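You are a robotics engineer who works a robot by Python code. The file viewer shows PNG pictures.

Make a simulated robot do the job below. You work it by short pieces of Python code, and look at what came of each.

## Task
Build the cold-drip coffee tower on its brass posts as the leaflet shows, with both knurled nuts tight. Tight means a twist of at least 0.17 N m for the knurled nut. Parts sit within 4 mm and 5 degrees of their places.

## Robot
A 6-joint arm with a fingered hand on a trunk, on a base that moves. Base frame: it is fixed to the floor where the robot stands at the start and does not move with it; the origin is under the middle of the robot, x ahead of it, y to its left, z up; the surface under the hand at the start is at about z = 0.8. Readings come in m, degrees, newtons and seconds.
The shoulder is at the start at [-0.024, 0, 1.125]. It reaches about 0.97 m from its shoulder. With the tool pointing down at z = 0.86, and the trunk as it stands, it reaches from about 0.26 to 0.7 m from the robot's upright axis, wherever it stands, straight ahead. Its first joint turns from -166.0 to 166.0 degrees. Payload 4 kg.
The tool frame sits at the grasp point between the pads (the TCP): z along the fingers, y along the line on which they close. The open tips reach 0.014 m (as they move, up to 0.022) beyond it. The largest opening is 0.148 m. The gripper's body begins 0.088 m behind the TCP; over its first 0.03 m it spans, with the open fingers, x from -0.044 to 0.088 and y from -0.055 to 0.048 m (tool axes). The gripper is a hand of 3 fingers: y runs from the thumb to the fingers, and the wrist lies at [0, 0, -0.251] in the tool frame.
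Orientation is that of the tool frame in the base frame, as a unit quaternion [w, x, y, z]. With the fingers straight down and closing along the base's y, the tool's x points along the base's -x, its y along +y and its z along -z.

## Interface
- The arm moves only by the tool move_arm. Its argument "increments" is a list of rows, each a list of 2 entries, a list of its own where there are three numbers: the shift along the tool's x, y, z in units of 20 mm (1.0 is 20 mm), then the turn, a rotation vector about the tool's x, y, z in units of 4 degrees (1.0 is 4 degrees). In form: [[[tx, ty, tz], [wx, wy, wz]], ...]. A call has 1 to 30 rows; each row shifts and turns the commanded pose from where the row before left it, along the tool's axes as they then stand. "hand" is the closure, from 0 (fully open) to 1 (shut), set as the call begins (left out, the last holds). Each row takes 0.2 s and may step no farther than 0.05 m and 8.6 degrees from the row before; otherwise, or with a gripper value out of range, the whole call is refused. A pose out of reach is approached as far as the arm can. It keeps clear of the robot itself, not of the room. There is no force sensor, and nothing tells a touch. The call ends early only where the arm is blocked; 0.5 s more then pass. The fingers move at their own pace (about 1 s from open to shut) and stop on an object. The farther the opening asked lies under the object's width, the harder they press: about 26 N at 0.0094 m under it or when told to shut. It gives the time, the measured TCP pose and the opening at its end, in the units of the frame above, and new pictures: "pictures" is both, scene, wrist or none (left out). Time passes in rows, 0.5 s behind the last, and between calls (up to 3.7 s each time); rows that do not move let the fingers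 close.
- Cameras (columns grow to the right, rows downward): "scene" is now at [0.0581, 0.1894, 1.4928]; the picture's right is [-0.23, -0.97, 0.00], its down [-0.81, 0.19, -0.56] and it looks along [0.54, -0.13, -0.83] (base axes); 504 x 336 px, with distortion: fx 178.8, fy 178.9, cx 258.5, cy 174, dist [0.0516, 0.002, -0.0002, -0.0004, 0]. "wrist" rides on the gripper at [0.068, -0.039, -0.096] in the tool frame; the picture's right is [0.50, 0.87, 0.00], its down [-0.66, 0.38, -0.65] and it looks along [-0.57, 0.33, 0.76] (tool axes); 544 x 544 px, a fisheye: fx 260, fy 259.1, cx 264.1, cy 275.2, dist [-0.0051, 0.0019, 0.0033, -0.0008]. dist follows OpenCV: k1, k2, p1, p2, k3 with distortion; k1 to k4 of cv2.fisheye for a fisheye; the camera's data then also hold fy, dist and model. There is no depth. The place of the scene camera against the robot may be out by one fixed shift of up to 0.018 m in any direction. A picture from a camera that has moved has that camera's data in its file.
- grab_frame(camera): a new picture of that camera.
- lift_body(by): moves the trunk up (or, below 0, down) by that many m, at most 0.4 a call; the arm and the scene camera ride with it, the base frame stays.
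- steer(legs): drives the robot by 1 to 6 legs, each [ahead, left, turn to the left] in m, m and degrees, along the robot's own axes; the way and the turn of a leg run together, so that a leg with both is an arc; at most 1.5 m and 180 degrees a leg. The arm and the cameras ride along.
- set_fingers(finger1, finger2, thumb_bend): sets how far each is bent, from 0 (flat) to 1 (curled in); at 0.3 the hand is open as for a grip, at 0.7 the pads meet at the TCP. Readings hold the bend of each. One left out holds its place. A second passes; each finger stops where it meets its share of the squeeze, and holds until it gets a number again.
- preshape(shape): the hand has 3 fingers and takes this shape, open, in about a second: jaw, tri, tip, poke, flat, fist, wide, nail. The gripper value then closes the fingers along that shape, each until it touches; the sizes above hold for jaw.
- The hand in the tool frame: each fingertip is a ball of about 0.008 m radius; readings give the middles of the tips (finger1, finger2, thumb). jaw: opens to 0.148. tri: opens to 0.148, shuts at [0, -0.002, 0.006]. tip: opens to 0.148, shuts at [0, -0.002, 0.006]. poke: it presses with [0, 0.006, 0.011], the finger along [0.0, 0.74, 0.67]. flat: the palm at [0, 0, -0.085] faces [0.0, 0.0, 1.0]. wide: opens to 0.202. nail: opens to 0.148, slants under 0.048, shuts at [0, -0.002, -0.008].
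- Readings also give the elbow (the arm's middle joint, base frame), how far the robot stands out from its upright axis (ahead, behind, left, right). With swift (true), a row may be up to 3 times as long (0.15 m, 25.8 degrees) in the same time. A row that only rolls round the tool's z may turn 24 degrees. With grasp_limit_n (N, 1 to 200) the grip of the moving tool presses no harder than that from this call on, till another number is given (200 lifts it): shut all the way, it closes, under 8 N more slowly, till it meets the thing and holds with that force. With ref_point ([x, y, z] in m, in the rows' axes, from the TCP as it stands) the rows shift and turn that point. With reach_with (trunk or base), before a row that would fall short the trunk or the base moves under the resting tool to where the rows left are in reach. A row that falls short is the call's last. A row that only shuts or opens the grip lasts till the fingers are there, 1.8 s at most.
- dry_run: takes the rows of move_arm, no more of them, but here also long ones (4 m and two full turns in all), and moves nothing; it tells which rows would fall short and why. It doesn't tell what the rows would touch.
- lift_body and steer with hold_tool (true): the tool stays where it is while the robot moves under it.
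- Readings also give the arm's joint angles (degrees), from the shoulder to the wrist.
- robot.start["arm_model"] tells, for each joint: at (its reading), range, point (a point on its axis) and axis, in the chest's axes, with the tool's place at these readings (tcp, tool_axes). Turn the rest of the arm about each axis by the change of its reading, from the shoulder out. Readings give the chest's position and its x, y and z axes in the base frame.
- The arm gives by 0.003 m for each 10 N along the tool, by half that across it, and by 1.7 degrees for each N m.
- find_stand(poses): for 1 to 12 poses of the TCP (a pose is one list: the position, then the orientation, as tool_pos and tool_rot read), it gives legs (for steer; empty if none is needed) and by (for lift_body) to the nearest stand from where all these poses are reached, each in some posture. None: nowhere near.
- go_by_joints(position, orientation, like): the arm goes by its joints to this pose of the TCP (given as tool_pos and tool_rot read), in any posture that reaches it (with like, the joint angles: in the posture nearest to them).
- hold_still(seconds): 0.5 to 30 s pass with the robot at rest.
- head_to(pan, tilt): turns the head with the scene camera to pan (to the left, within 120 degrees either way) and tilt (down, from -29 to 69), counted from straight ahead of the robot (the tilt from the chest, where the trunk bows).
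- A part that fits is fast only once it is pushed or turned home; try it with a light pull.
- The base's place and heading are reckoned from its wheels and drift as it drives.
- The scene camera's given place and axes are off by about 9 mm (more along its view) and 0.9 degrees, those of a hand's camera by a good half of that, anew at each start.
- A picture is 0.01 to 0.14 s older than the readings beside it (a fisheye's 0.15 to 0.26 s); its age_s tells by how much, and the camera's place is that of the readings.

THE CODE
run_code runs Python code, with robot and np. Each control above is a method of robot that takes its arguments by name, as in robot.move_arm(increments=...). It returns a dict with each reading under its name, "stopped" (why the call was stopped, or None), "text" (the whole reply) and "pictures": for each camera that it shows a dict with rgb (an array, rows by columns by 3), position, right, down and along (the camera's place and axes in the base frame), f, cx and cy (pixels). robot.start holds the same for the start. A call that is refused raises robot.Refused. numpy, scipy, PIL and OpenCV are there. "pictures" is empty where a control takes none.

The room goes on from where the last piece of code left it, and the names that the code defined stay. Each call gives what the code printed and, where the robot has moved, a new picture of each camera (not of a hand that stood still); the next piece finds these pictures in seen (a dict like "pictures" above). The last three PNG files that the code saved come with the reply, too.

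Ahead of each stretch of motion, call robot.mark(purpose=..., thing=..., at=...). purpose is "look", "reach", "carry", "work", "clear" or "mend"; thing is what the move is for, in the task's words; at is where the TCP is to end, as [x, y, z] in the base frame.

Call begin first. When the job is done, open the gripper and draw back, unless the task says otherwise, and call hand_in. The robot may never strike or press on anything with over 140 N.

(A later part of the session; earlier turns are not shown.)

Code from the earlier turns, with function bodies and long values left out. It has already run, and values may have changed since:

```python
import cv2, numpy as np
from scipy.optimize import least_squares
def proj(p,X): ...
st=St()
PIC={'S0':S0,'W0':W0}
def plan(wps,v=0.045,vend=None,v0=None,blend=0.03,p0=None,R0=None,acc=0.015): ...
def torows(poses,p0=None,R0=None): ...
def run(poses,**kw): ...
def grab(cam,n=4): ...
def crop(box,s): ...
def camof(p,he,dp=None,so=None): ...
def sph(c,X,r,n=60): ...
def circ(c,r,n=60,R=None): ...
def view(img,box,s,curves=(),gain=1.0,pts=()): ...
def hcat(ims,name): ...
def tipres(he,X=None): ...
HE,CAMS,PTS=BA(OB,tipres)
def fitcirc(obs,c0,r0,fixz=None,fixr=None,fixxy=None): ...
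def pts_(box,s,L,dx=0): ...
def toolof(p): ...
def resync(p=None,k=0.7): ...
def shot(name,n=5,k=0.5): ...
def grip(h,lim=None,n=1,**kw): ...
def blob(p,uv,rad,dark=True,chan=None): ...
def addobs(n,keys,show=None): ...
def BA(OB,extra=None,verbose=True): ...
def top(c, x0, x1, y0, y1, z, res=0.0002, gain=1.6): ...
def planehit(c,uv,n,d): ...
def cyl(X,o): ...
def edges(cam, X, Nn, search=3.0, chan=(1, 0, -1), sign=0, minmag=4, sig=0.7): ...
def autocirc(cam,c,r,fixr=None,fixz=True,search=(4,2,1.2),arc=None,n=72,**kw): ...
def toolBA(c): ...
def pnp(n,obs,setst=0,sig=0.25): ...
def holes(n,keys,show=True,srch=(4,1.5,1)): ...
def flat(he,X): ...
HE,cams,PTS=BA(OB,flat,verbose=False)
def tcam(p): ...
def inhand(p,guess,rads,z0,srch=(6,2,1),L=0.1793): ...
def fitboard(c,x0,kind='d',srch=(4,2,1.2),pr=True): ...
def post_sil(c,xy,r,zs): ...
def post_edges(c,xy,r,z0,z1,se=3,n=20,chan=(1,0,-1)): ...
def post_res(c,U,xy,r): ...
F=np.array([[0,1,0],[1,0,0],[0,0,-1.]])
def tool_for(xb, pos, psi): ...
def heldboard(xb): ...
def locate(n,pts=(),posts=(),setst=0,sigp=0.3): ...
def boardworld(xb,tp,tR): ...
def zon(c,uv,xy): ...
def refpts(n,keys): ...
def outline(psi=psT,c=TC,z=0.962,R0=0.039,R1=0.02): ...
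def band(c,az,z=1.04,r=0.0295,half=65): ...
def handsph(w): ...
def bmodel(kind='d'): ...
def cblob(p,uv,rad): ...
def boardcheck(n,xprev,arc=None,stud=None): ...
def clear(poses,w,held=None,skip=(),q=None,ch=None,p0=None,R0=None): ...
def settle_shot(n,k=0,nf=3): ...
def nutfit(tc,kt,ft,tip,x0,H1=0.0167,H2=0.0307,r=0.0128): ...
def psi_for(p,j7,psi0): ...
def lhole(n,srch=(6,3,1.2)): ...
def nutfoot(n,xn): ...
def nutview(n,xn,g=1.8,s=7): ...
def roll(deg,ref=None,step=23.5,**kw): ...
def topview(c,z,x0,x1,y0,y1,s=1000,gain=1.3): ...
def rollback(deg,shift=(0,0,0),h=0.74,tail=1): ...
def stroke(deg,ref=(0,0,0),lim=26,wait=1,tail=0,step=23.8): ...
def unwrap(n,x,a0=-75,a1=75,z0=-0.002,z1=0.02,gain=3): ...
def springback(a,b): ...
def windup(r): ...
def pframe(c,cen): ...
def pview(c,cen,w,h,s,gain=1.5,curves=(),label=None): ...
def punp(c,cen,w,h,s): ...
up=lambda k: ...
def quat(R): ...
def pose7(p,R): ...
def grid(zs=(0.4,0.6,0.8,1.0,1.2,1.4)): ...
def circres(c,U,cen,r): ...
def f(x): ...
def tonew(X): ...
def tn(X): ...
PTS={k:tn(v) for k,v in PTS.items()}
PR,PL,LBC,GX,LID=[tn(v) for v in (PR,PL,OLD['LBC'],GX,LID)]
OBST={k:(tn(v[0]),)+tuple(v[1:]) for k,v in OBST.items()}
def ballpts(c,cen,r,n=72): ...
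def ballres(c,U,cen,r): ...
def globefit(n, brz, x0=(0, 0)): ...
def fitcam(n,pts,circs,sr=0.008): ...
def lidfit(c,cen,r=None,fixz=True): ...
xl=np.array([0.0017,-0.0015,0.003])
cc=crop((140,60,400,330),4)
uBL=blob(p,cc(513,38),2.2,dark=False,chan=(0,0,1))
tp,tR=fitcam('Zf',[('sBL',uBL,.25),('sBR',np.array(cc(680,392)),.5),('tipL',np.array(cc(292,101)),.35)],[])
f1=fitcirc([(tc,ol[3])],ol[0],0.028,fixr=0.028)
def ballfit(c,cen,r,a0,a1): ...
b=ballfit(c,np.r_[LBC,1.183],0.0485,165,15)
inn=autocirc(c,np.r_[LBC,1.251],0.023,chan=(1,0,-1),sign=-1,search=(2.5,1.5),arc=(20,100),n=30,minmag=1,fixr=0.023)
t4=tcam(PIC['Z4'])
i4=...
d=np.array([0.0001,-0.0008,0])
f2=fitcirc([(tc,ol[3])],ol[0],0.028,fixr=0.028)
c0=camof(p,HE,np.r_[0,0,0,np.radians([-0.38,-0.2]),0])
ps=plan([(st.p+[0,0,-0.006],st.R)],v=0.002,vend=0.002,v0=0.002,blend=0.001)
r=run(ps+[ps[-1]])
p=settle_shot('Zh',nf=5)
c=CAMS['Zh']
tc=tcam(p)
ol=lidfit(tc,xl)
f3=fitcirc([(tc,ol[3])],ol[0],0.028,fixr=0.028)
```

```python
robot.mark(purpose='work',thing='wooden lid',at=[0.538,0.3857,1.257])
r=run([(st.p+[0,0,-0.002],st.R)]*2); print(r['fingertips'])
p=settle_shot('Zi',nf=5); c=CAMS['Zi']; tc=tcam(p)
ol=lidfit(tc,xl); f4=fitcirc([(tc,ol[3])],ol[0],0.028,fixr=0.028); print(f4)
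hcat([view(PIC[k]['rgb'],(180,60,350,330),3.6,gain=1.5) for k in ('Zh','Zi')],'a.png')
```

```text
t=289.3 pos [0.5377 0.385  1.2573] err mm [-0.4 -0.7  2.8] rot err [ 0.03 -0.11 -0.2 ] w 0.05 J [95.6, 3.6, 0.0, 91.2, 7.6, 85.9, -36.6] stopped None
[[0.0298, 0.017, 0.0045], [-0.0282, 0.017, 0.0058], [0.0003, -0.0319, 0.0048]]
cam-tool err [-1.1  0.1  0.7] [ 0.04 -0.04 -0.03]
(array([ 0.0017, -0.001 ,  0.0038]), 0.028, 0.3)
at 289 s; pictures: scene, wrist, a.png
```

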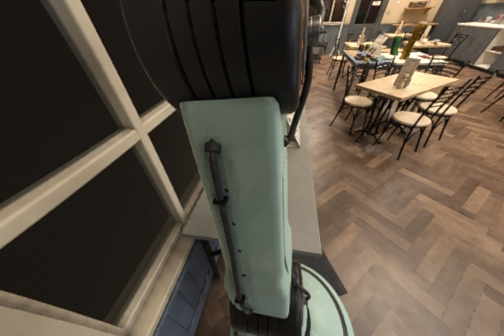

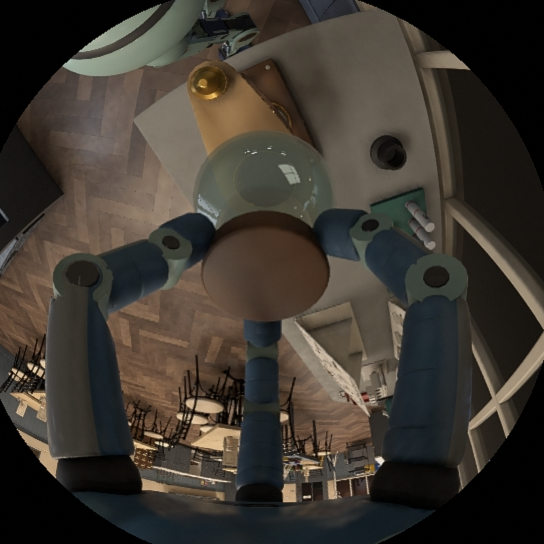

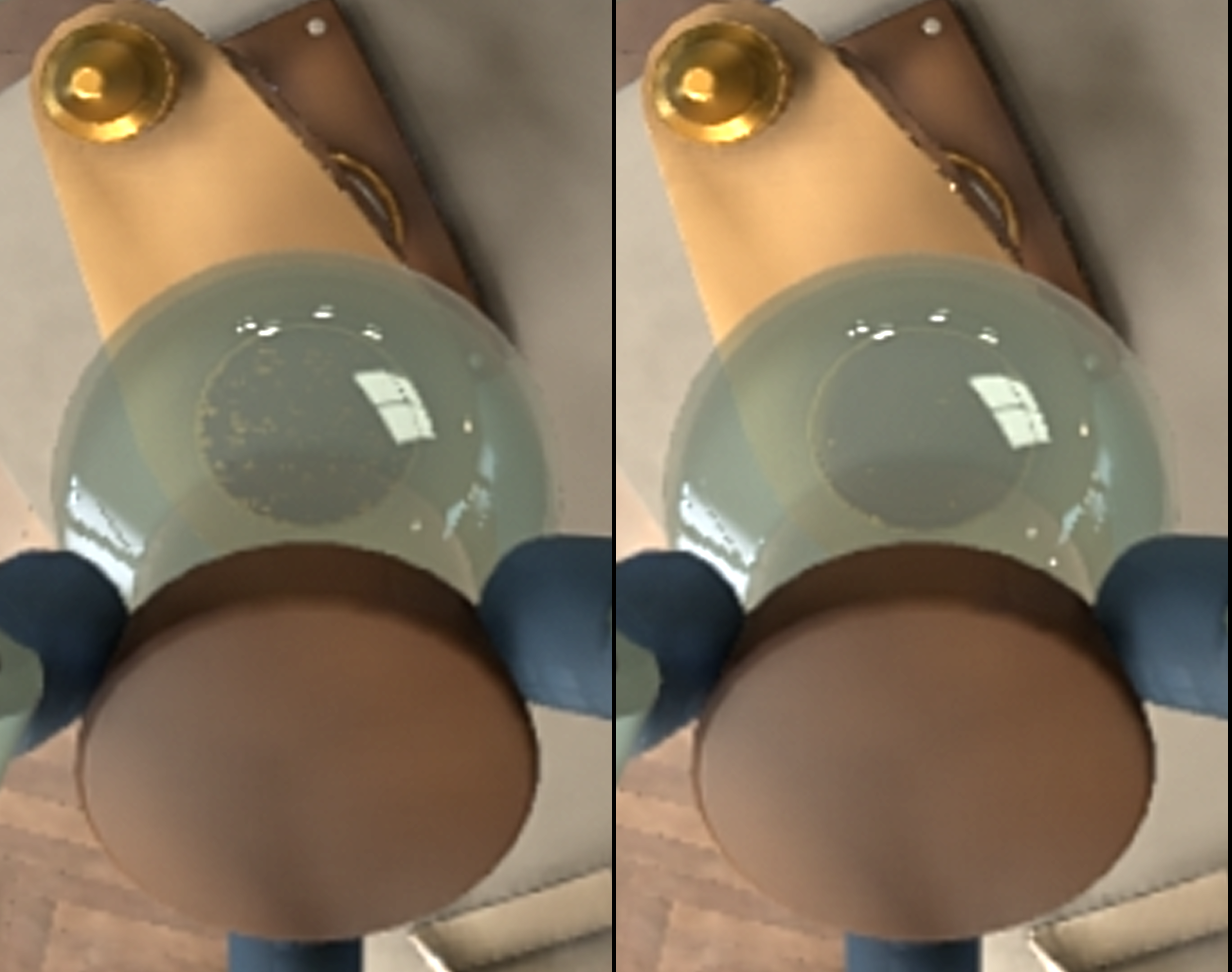

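```python
robot.mark(purpose='work',thing='wooden lid',at=[0.538,0.3857,1.255])
r=run([(st.p+[0,0,-0.0025],st.R)]*2); print(r['fingertips'])
p=settle_shot('Zj',nf=5); c=CAMS['Zj']; tc=tcam(p)
ol=lidfit(tc,xl); f5=fitcirc([(tc,ol[3])],ol[0],0.028,fixr=0.028); print(f5)
hcat([view(PIC[k]['rgb'],(180,60,350,330),3.6,gain=1.5) for k in ('Zi','Zj')],'a.png')
```

```text
t=289.8 pos [0.538  0.3853 1.2569] err mm [-0.1 -0.4  4.9] rot err [-0.11 -0.03 -0.2 ] w 0.0502 J [95.5, 3.5, 0.0, 91.4, 7.6, 85.7, -36.5] stopped None
[[0.0298, 0.017, 0.0045], [-0.0282, 0.017, 0.0058], [0.0001, -0.0302, 0.0054]]
cam-tool err [-0.  -0.6  4.2] [-0.12 -0.07 -0.06]
(array([ 0.002 , -0.0012,  0.0041]), 0.028, 0.28)
at 290 s; pictures: scene, wrist, a.png
```

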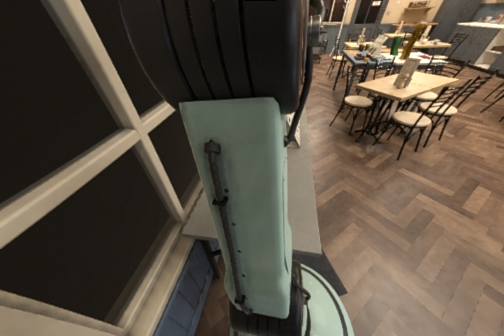

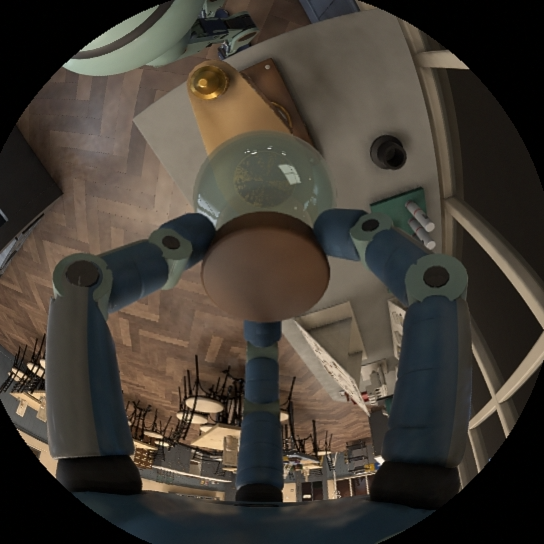

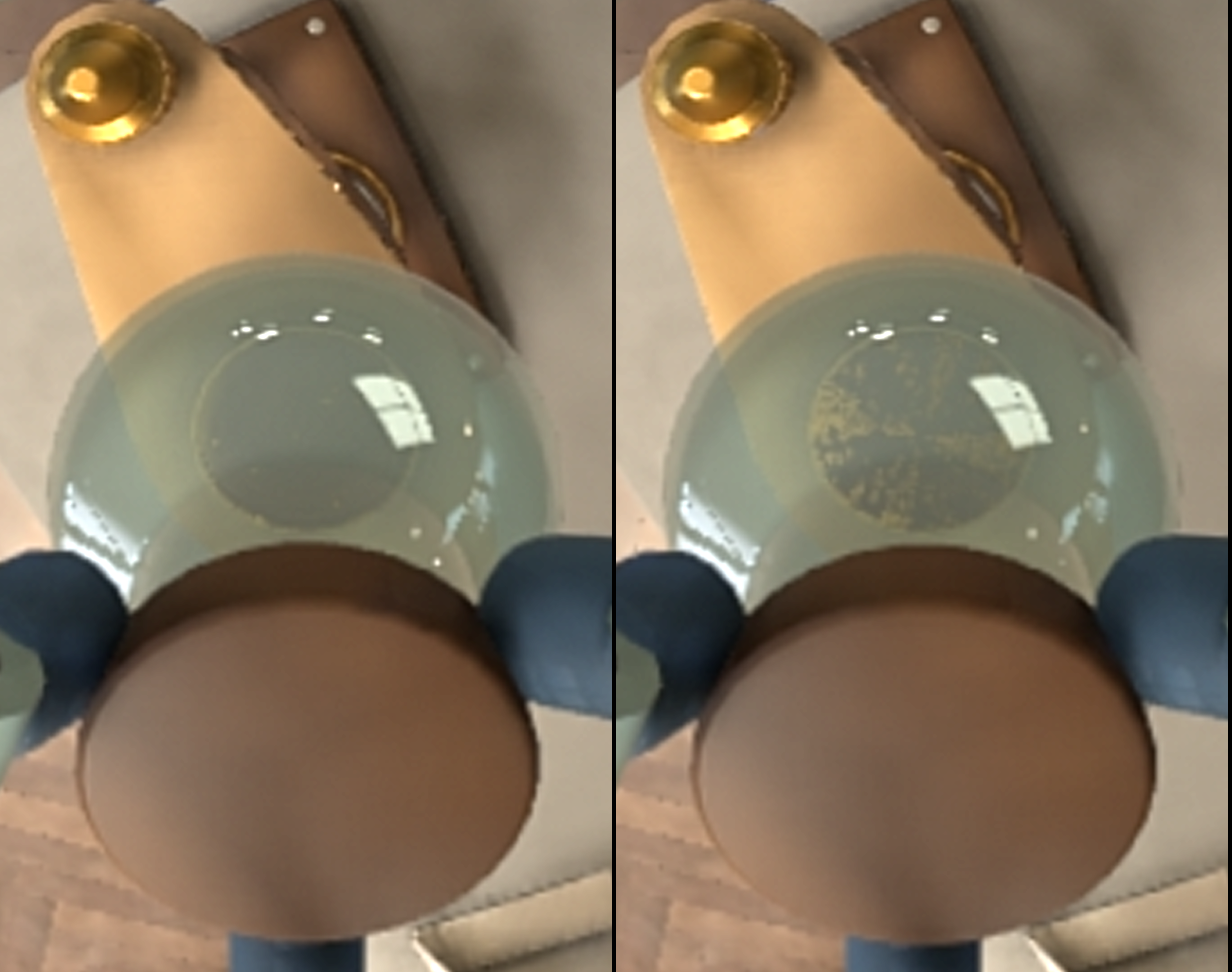

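```python
OBST['neck']=(LBC.copy(),1.22,1.262,0.028)
robot.mark(purpose='clear',thing='wooden lid',at=[0.735,0.47,1.25])
r=run([(st.p+[0,0,0.003],st.R),(st.p+[0,0,0.004],st.R),(st.p+[0,0,0.004],st.R)],hand=0.45)
p=settle_shot('Zk',nf=3)
wps=[(st.p+[0,0,0.05],st.R),((0.60,0.41,1.315),st.R),((0.69,0.45,1.29),st.R),((0.735,0.47,1.25),st.R)]
ps=plan(wps,v=0.035,vend=0.008,v0=0.012,blend=0.018); clear(ps,0.082)
d=robot.dry_run(increments=torows(ps))['text']; print(d)
if d.startswith('every') and st.r['gripper_width']>0.075:
    r=run(ps+[ps[-1]]*2)
    p=settle_shot('Zl',nf=6); c=CAMS['Zl']
    pview(c,(*LBC,1.04),0.32,0.5,2000,gain=1.6).save('a.png')
    s=grab('scene',6); PIC['S6']=s
    view(s['rgb'],(230,100,310,250),7,gain=1.3).save('b.png')
```

```text
t=290.9 pos [0.5388 0.3846 1.2574] err mm [ 0.7 -1.1  1.4] rot err [ 0.14 -0.08 -0.2 ] w 0.0817 J [95.6, 3.7, 0.0, 91.1, 7.6, 86.0, -36.6] stopped None
cam-tool err [ 0.4 -1.6  0.5] [ 0.07 -0.    0.  ]
10 rows; clear {'globe': (0.024, 0, 23), 'neck': (0.007, 0, 23)} ik 0.0 qend [64. -4.  0. 97.  7. 84. -5.] J7 -37.0 -5.0 J6min 84.0
every row is in reach
fingertips at the last pose, as now bent (base frame): [[0.784, 0.469, 1.245], [0.711, 0.427, 1.245], [0.711, 0.511, 1.245]]
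t=293.4 pos [0.7362 0.4698 1.2489] err mm [ 1.2 -0.2 -1.1] rot err [ 0.03 -0.11 -0.09] w 0.0818 J [63.9, -4.3, 0.0, 96.9, 6.8, 84.1, -4.8] stopped None
cam-tool err [ 0.8  0.4 -1.5] [ 0.13 -0.   -0.06]
at 293 s; pictures: scene, wrist, a.png, b.png
```

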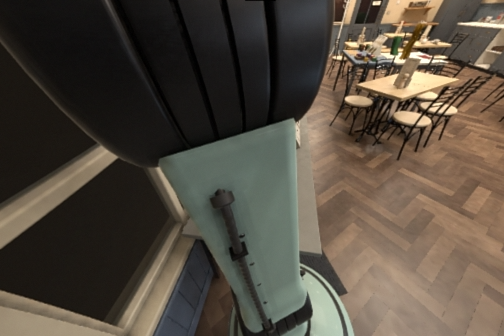

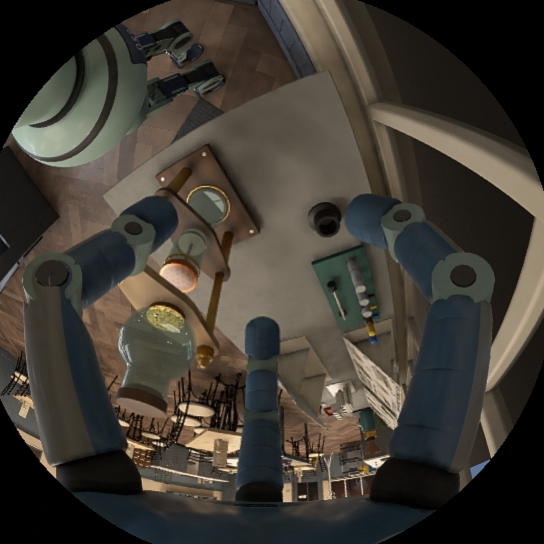

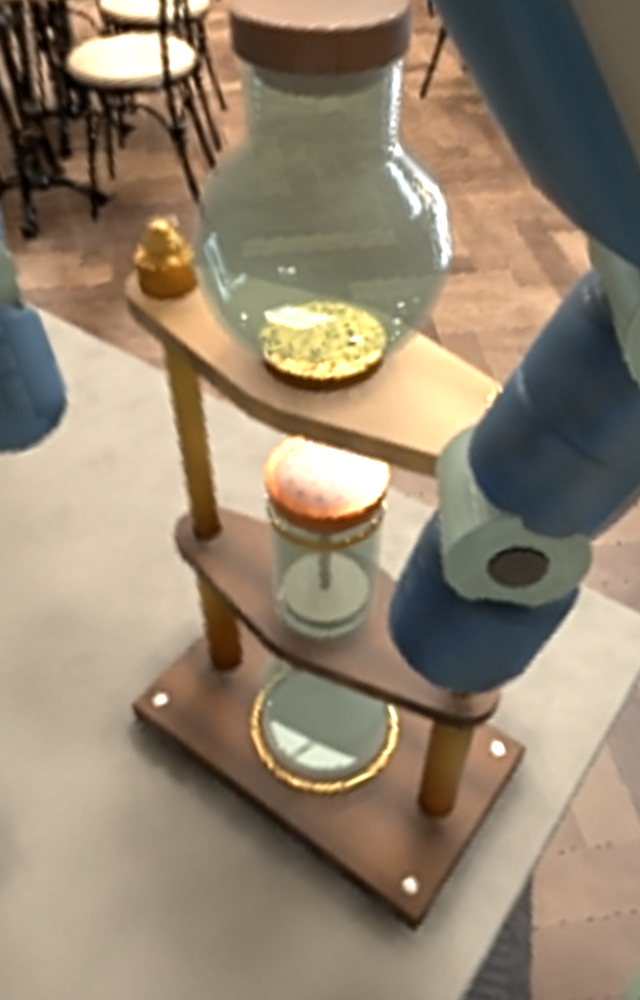

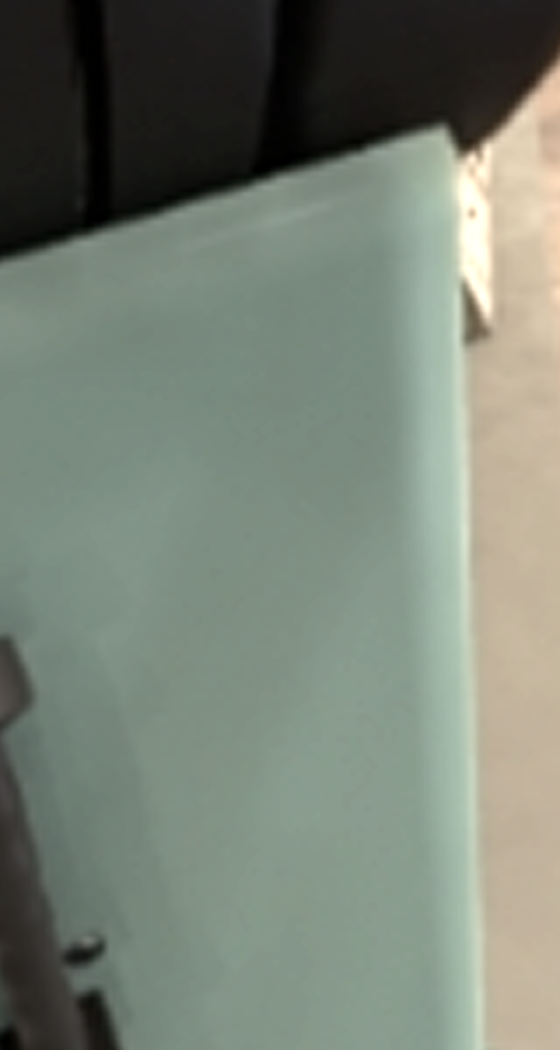

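```python
p=PIC['Zl']; c=CAMS['Zl']; u=punp(c,(*LBC,1.04),0.32,0.5,2000)
pts=[(k,blob(p,u(*xy),1.8,dark=False,chan=(0,0,1)),.3) for k,xy in (('sBR',(160,699)),('sBL',(409,885)),('sFL',(497,747)))]+[('tipR',u(160,221),.6)]
fitcam('Zl',pts,[]); c=CAMS['Zl']
cur=[np.vstack([circ((*LBC,1.2505),0.028,40),circ((*LBC,1.261),0.028,40)]),np.vstack([circ((*LBC,1.131),0.0256,40),circ((*LBC,1.141),0.0256,40)]),circ((*PR,1.131),0.0128,24)]
hcat([pview(c,(*LBC,1.19),0.2,0.19,3200,gain=1.5),pview(c,(*LBC,1.19),0.2,0.19,3200,gain=1.5,curves=cur)],'a.png')
Lc=np.array([0.40,-0.2,0.93])
best=[]
for k in CAMS:
    if not k.startswith('W'): continue
    cam=CAMS[k]; uv=proj(cam,Lc); best.append((round(float(np.linalg.norm(cam['position']-Lc)),2),k,uv.round()))
print(sorted(best,key=lambda a:a[0])[:8])
view(PIC['S0']['rgb'],(0,0,504,336),2.2).save('b.png')
```

```text
Zl [-0.7 -1.5 -1.8] [-0.42  0.12  0.06] cost 2.0 tool [0.735  0.4682 1.2472] tilt [-0.29  0.12  0.  ]
[(0.16, 'WH', array([140., 523.])), (0.16, 'WI', array([140., 523.])), (0.17, 'Wu', array([-90., 198.])), (0.17, 'Wv', array([-90., 198.])), (0.17, 'WG', array([148., 468.])), (0.19, 'Wt', array([-30., 156.])), (0.25, 'W2', array([276., 193.])), (0.28, 'Wl', array([-19., 417.]))]
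at 293 s; pictures: a.png, b.png
```

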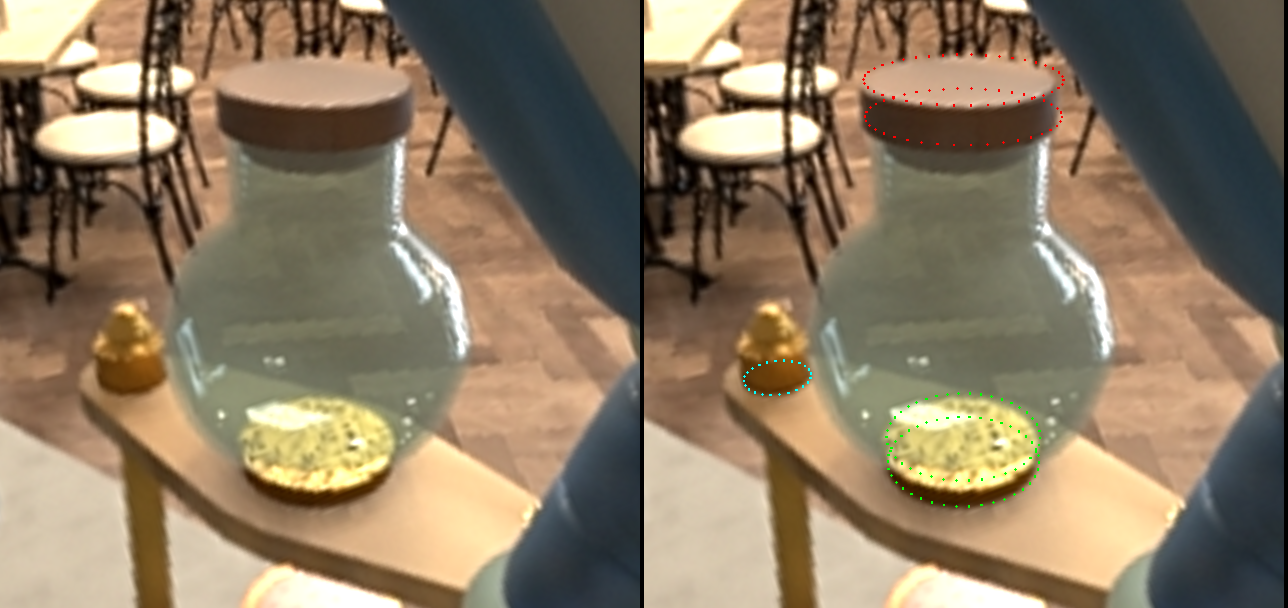

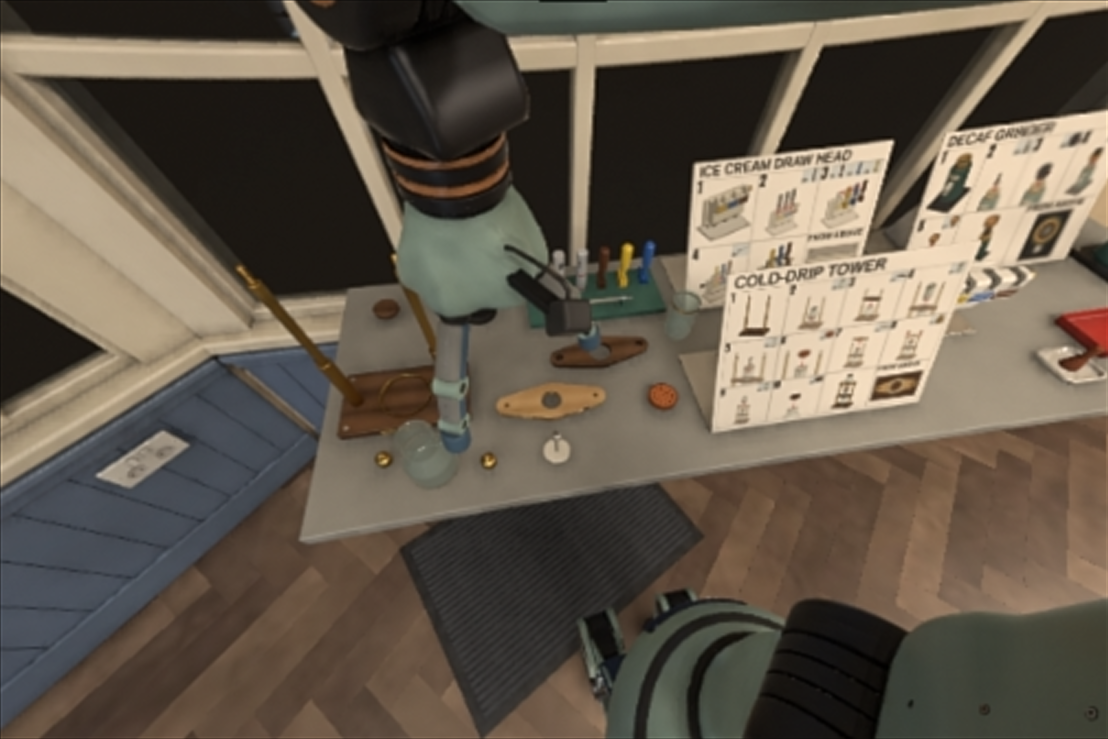

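Request:
hand_in()

```text
Handed in.
```

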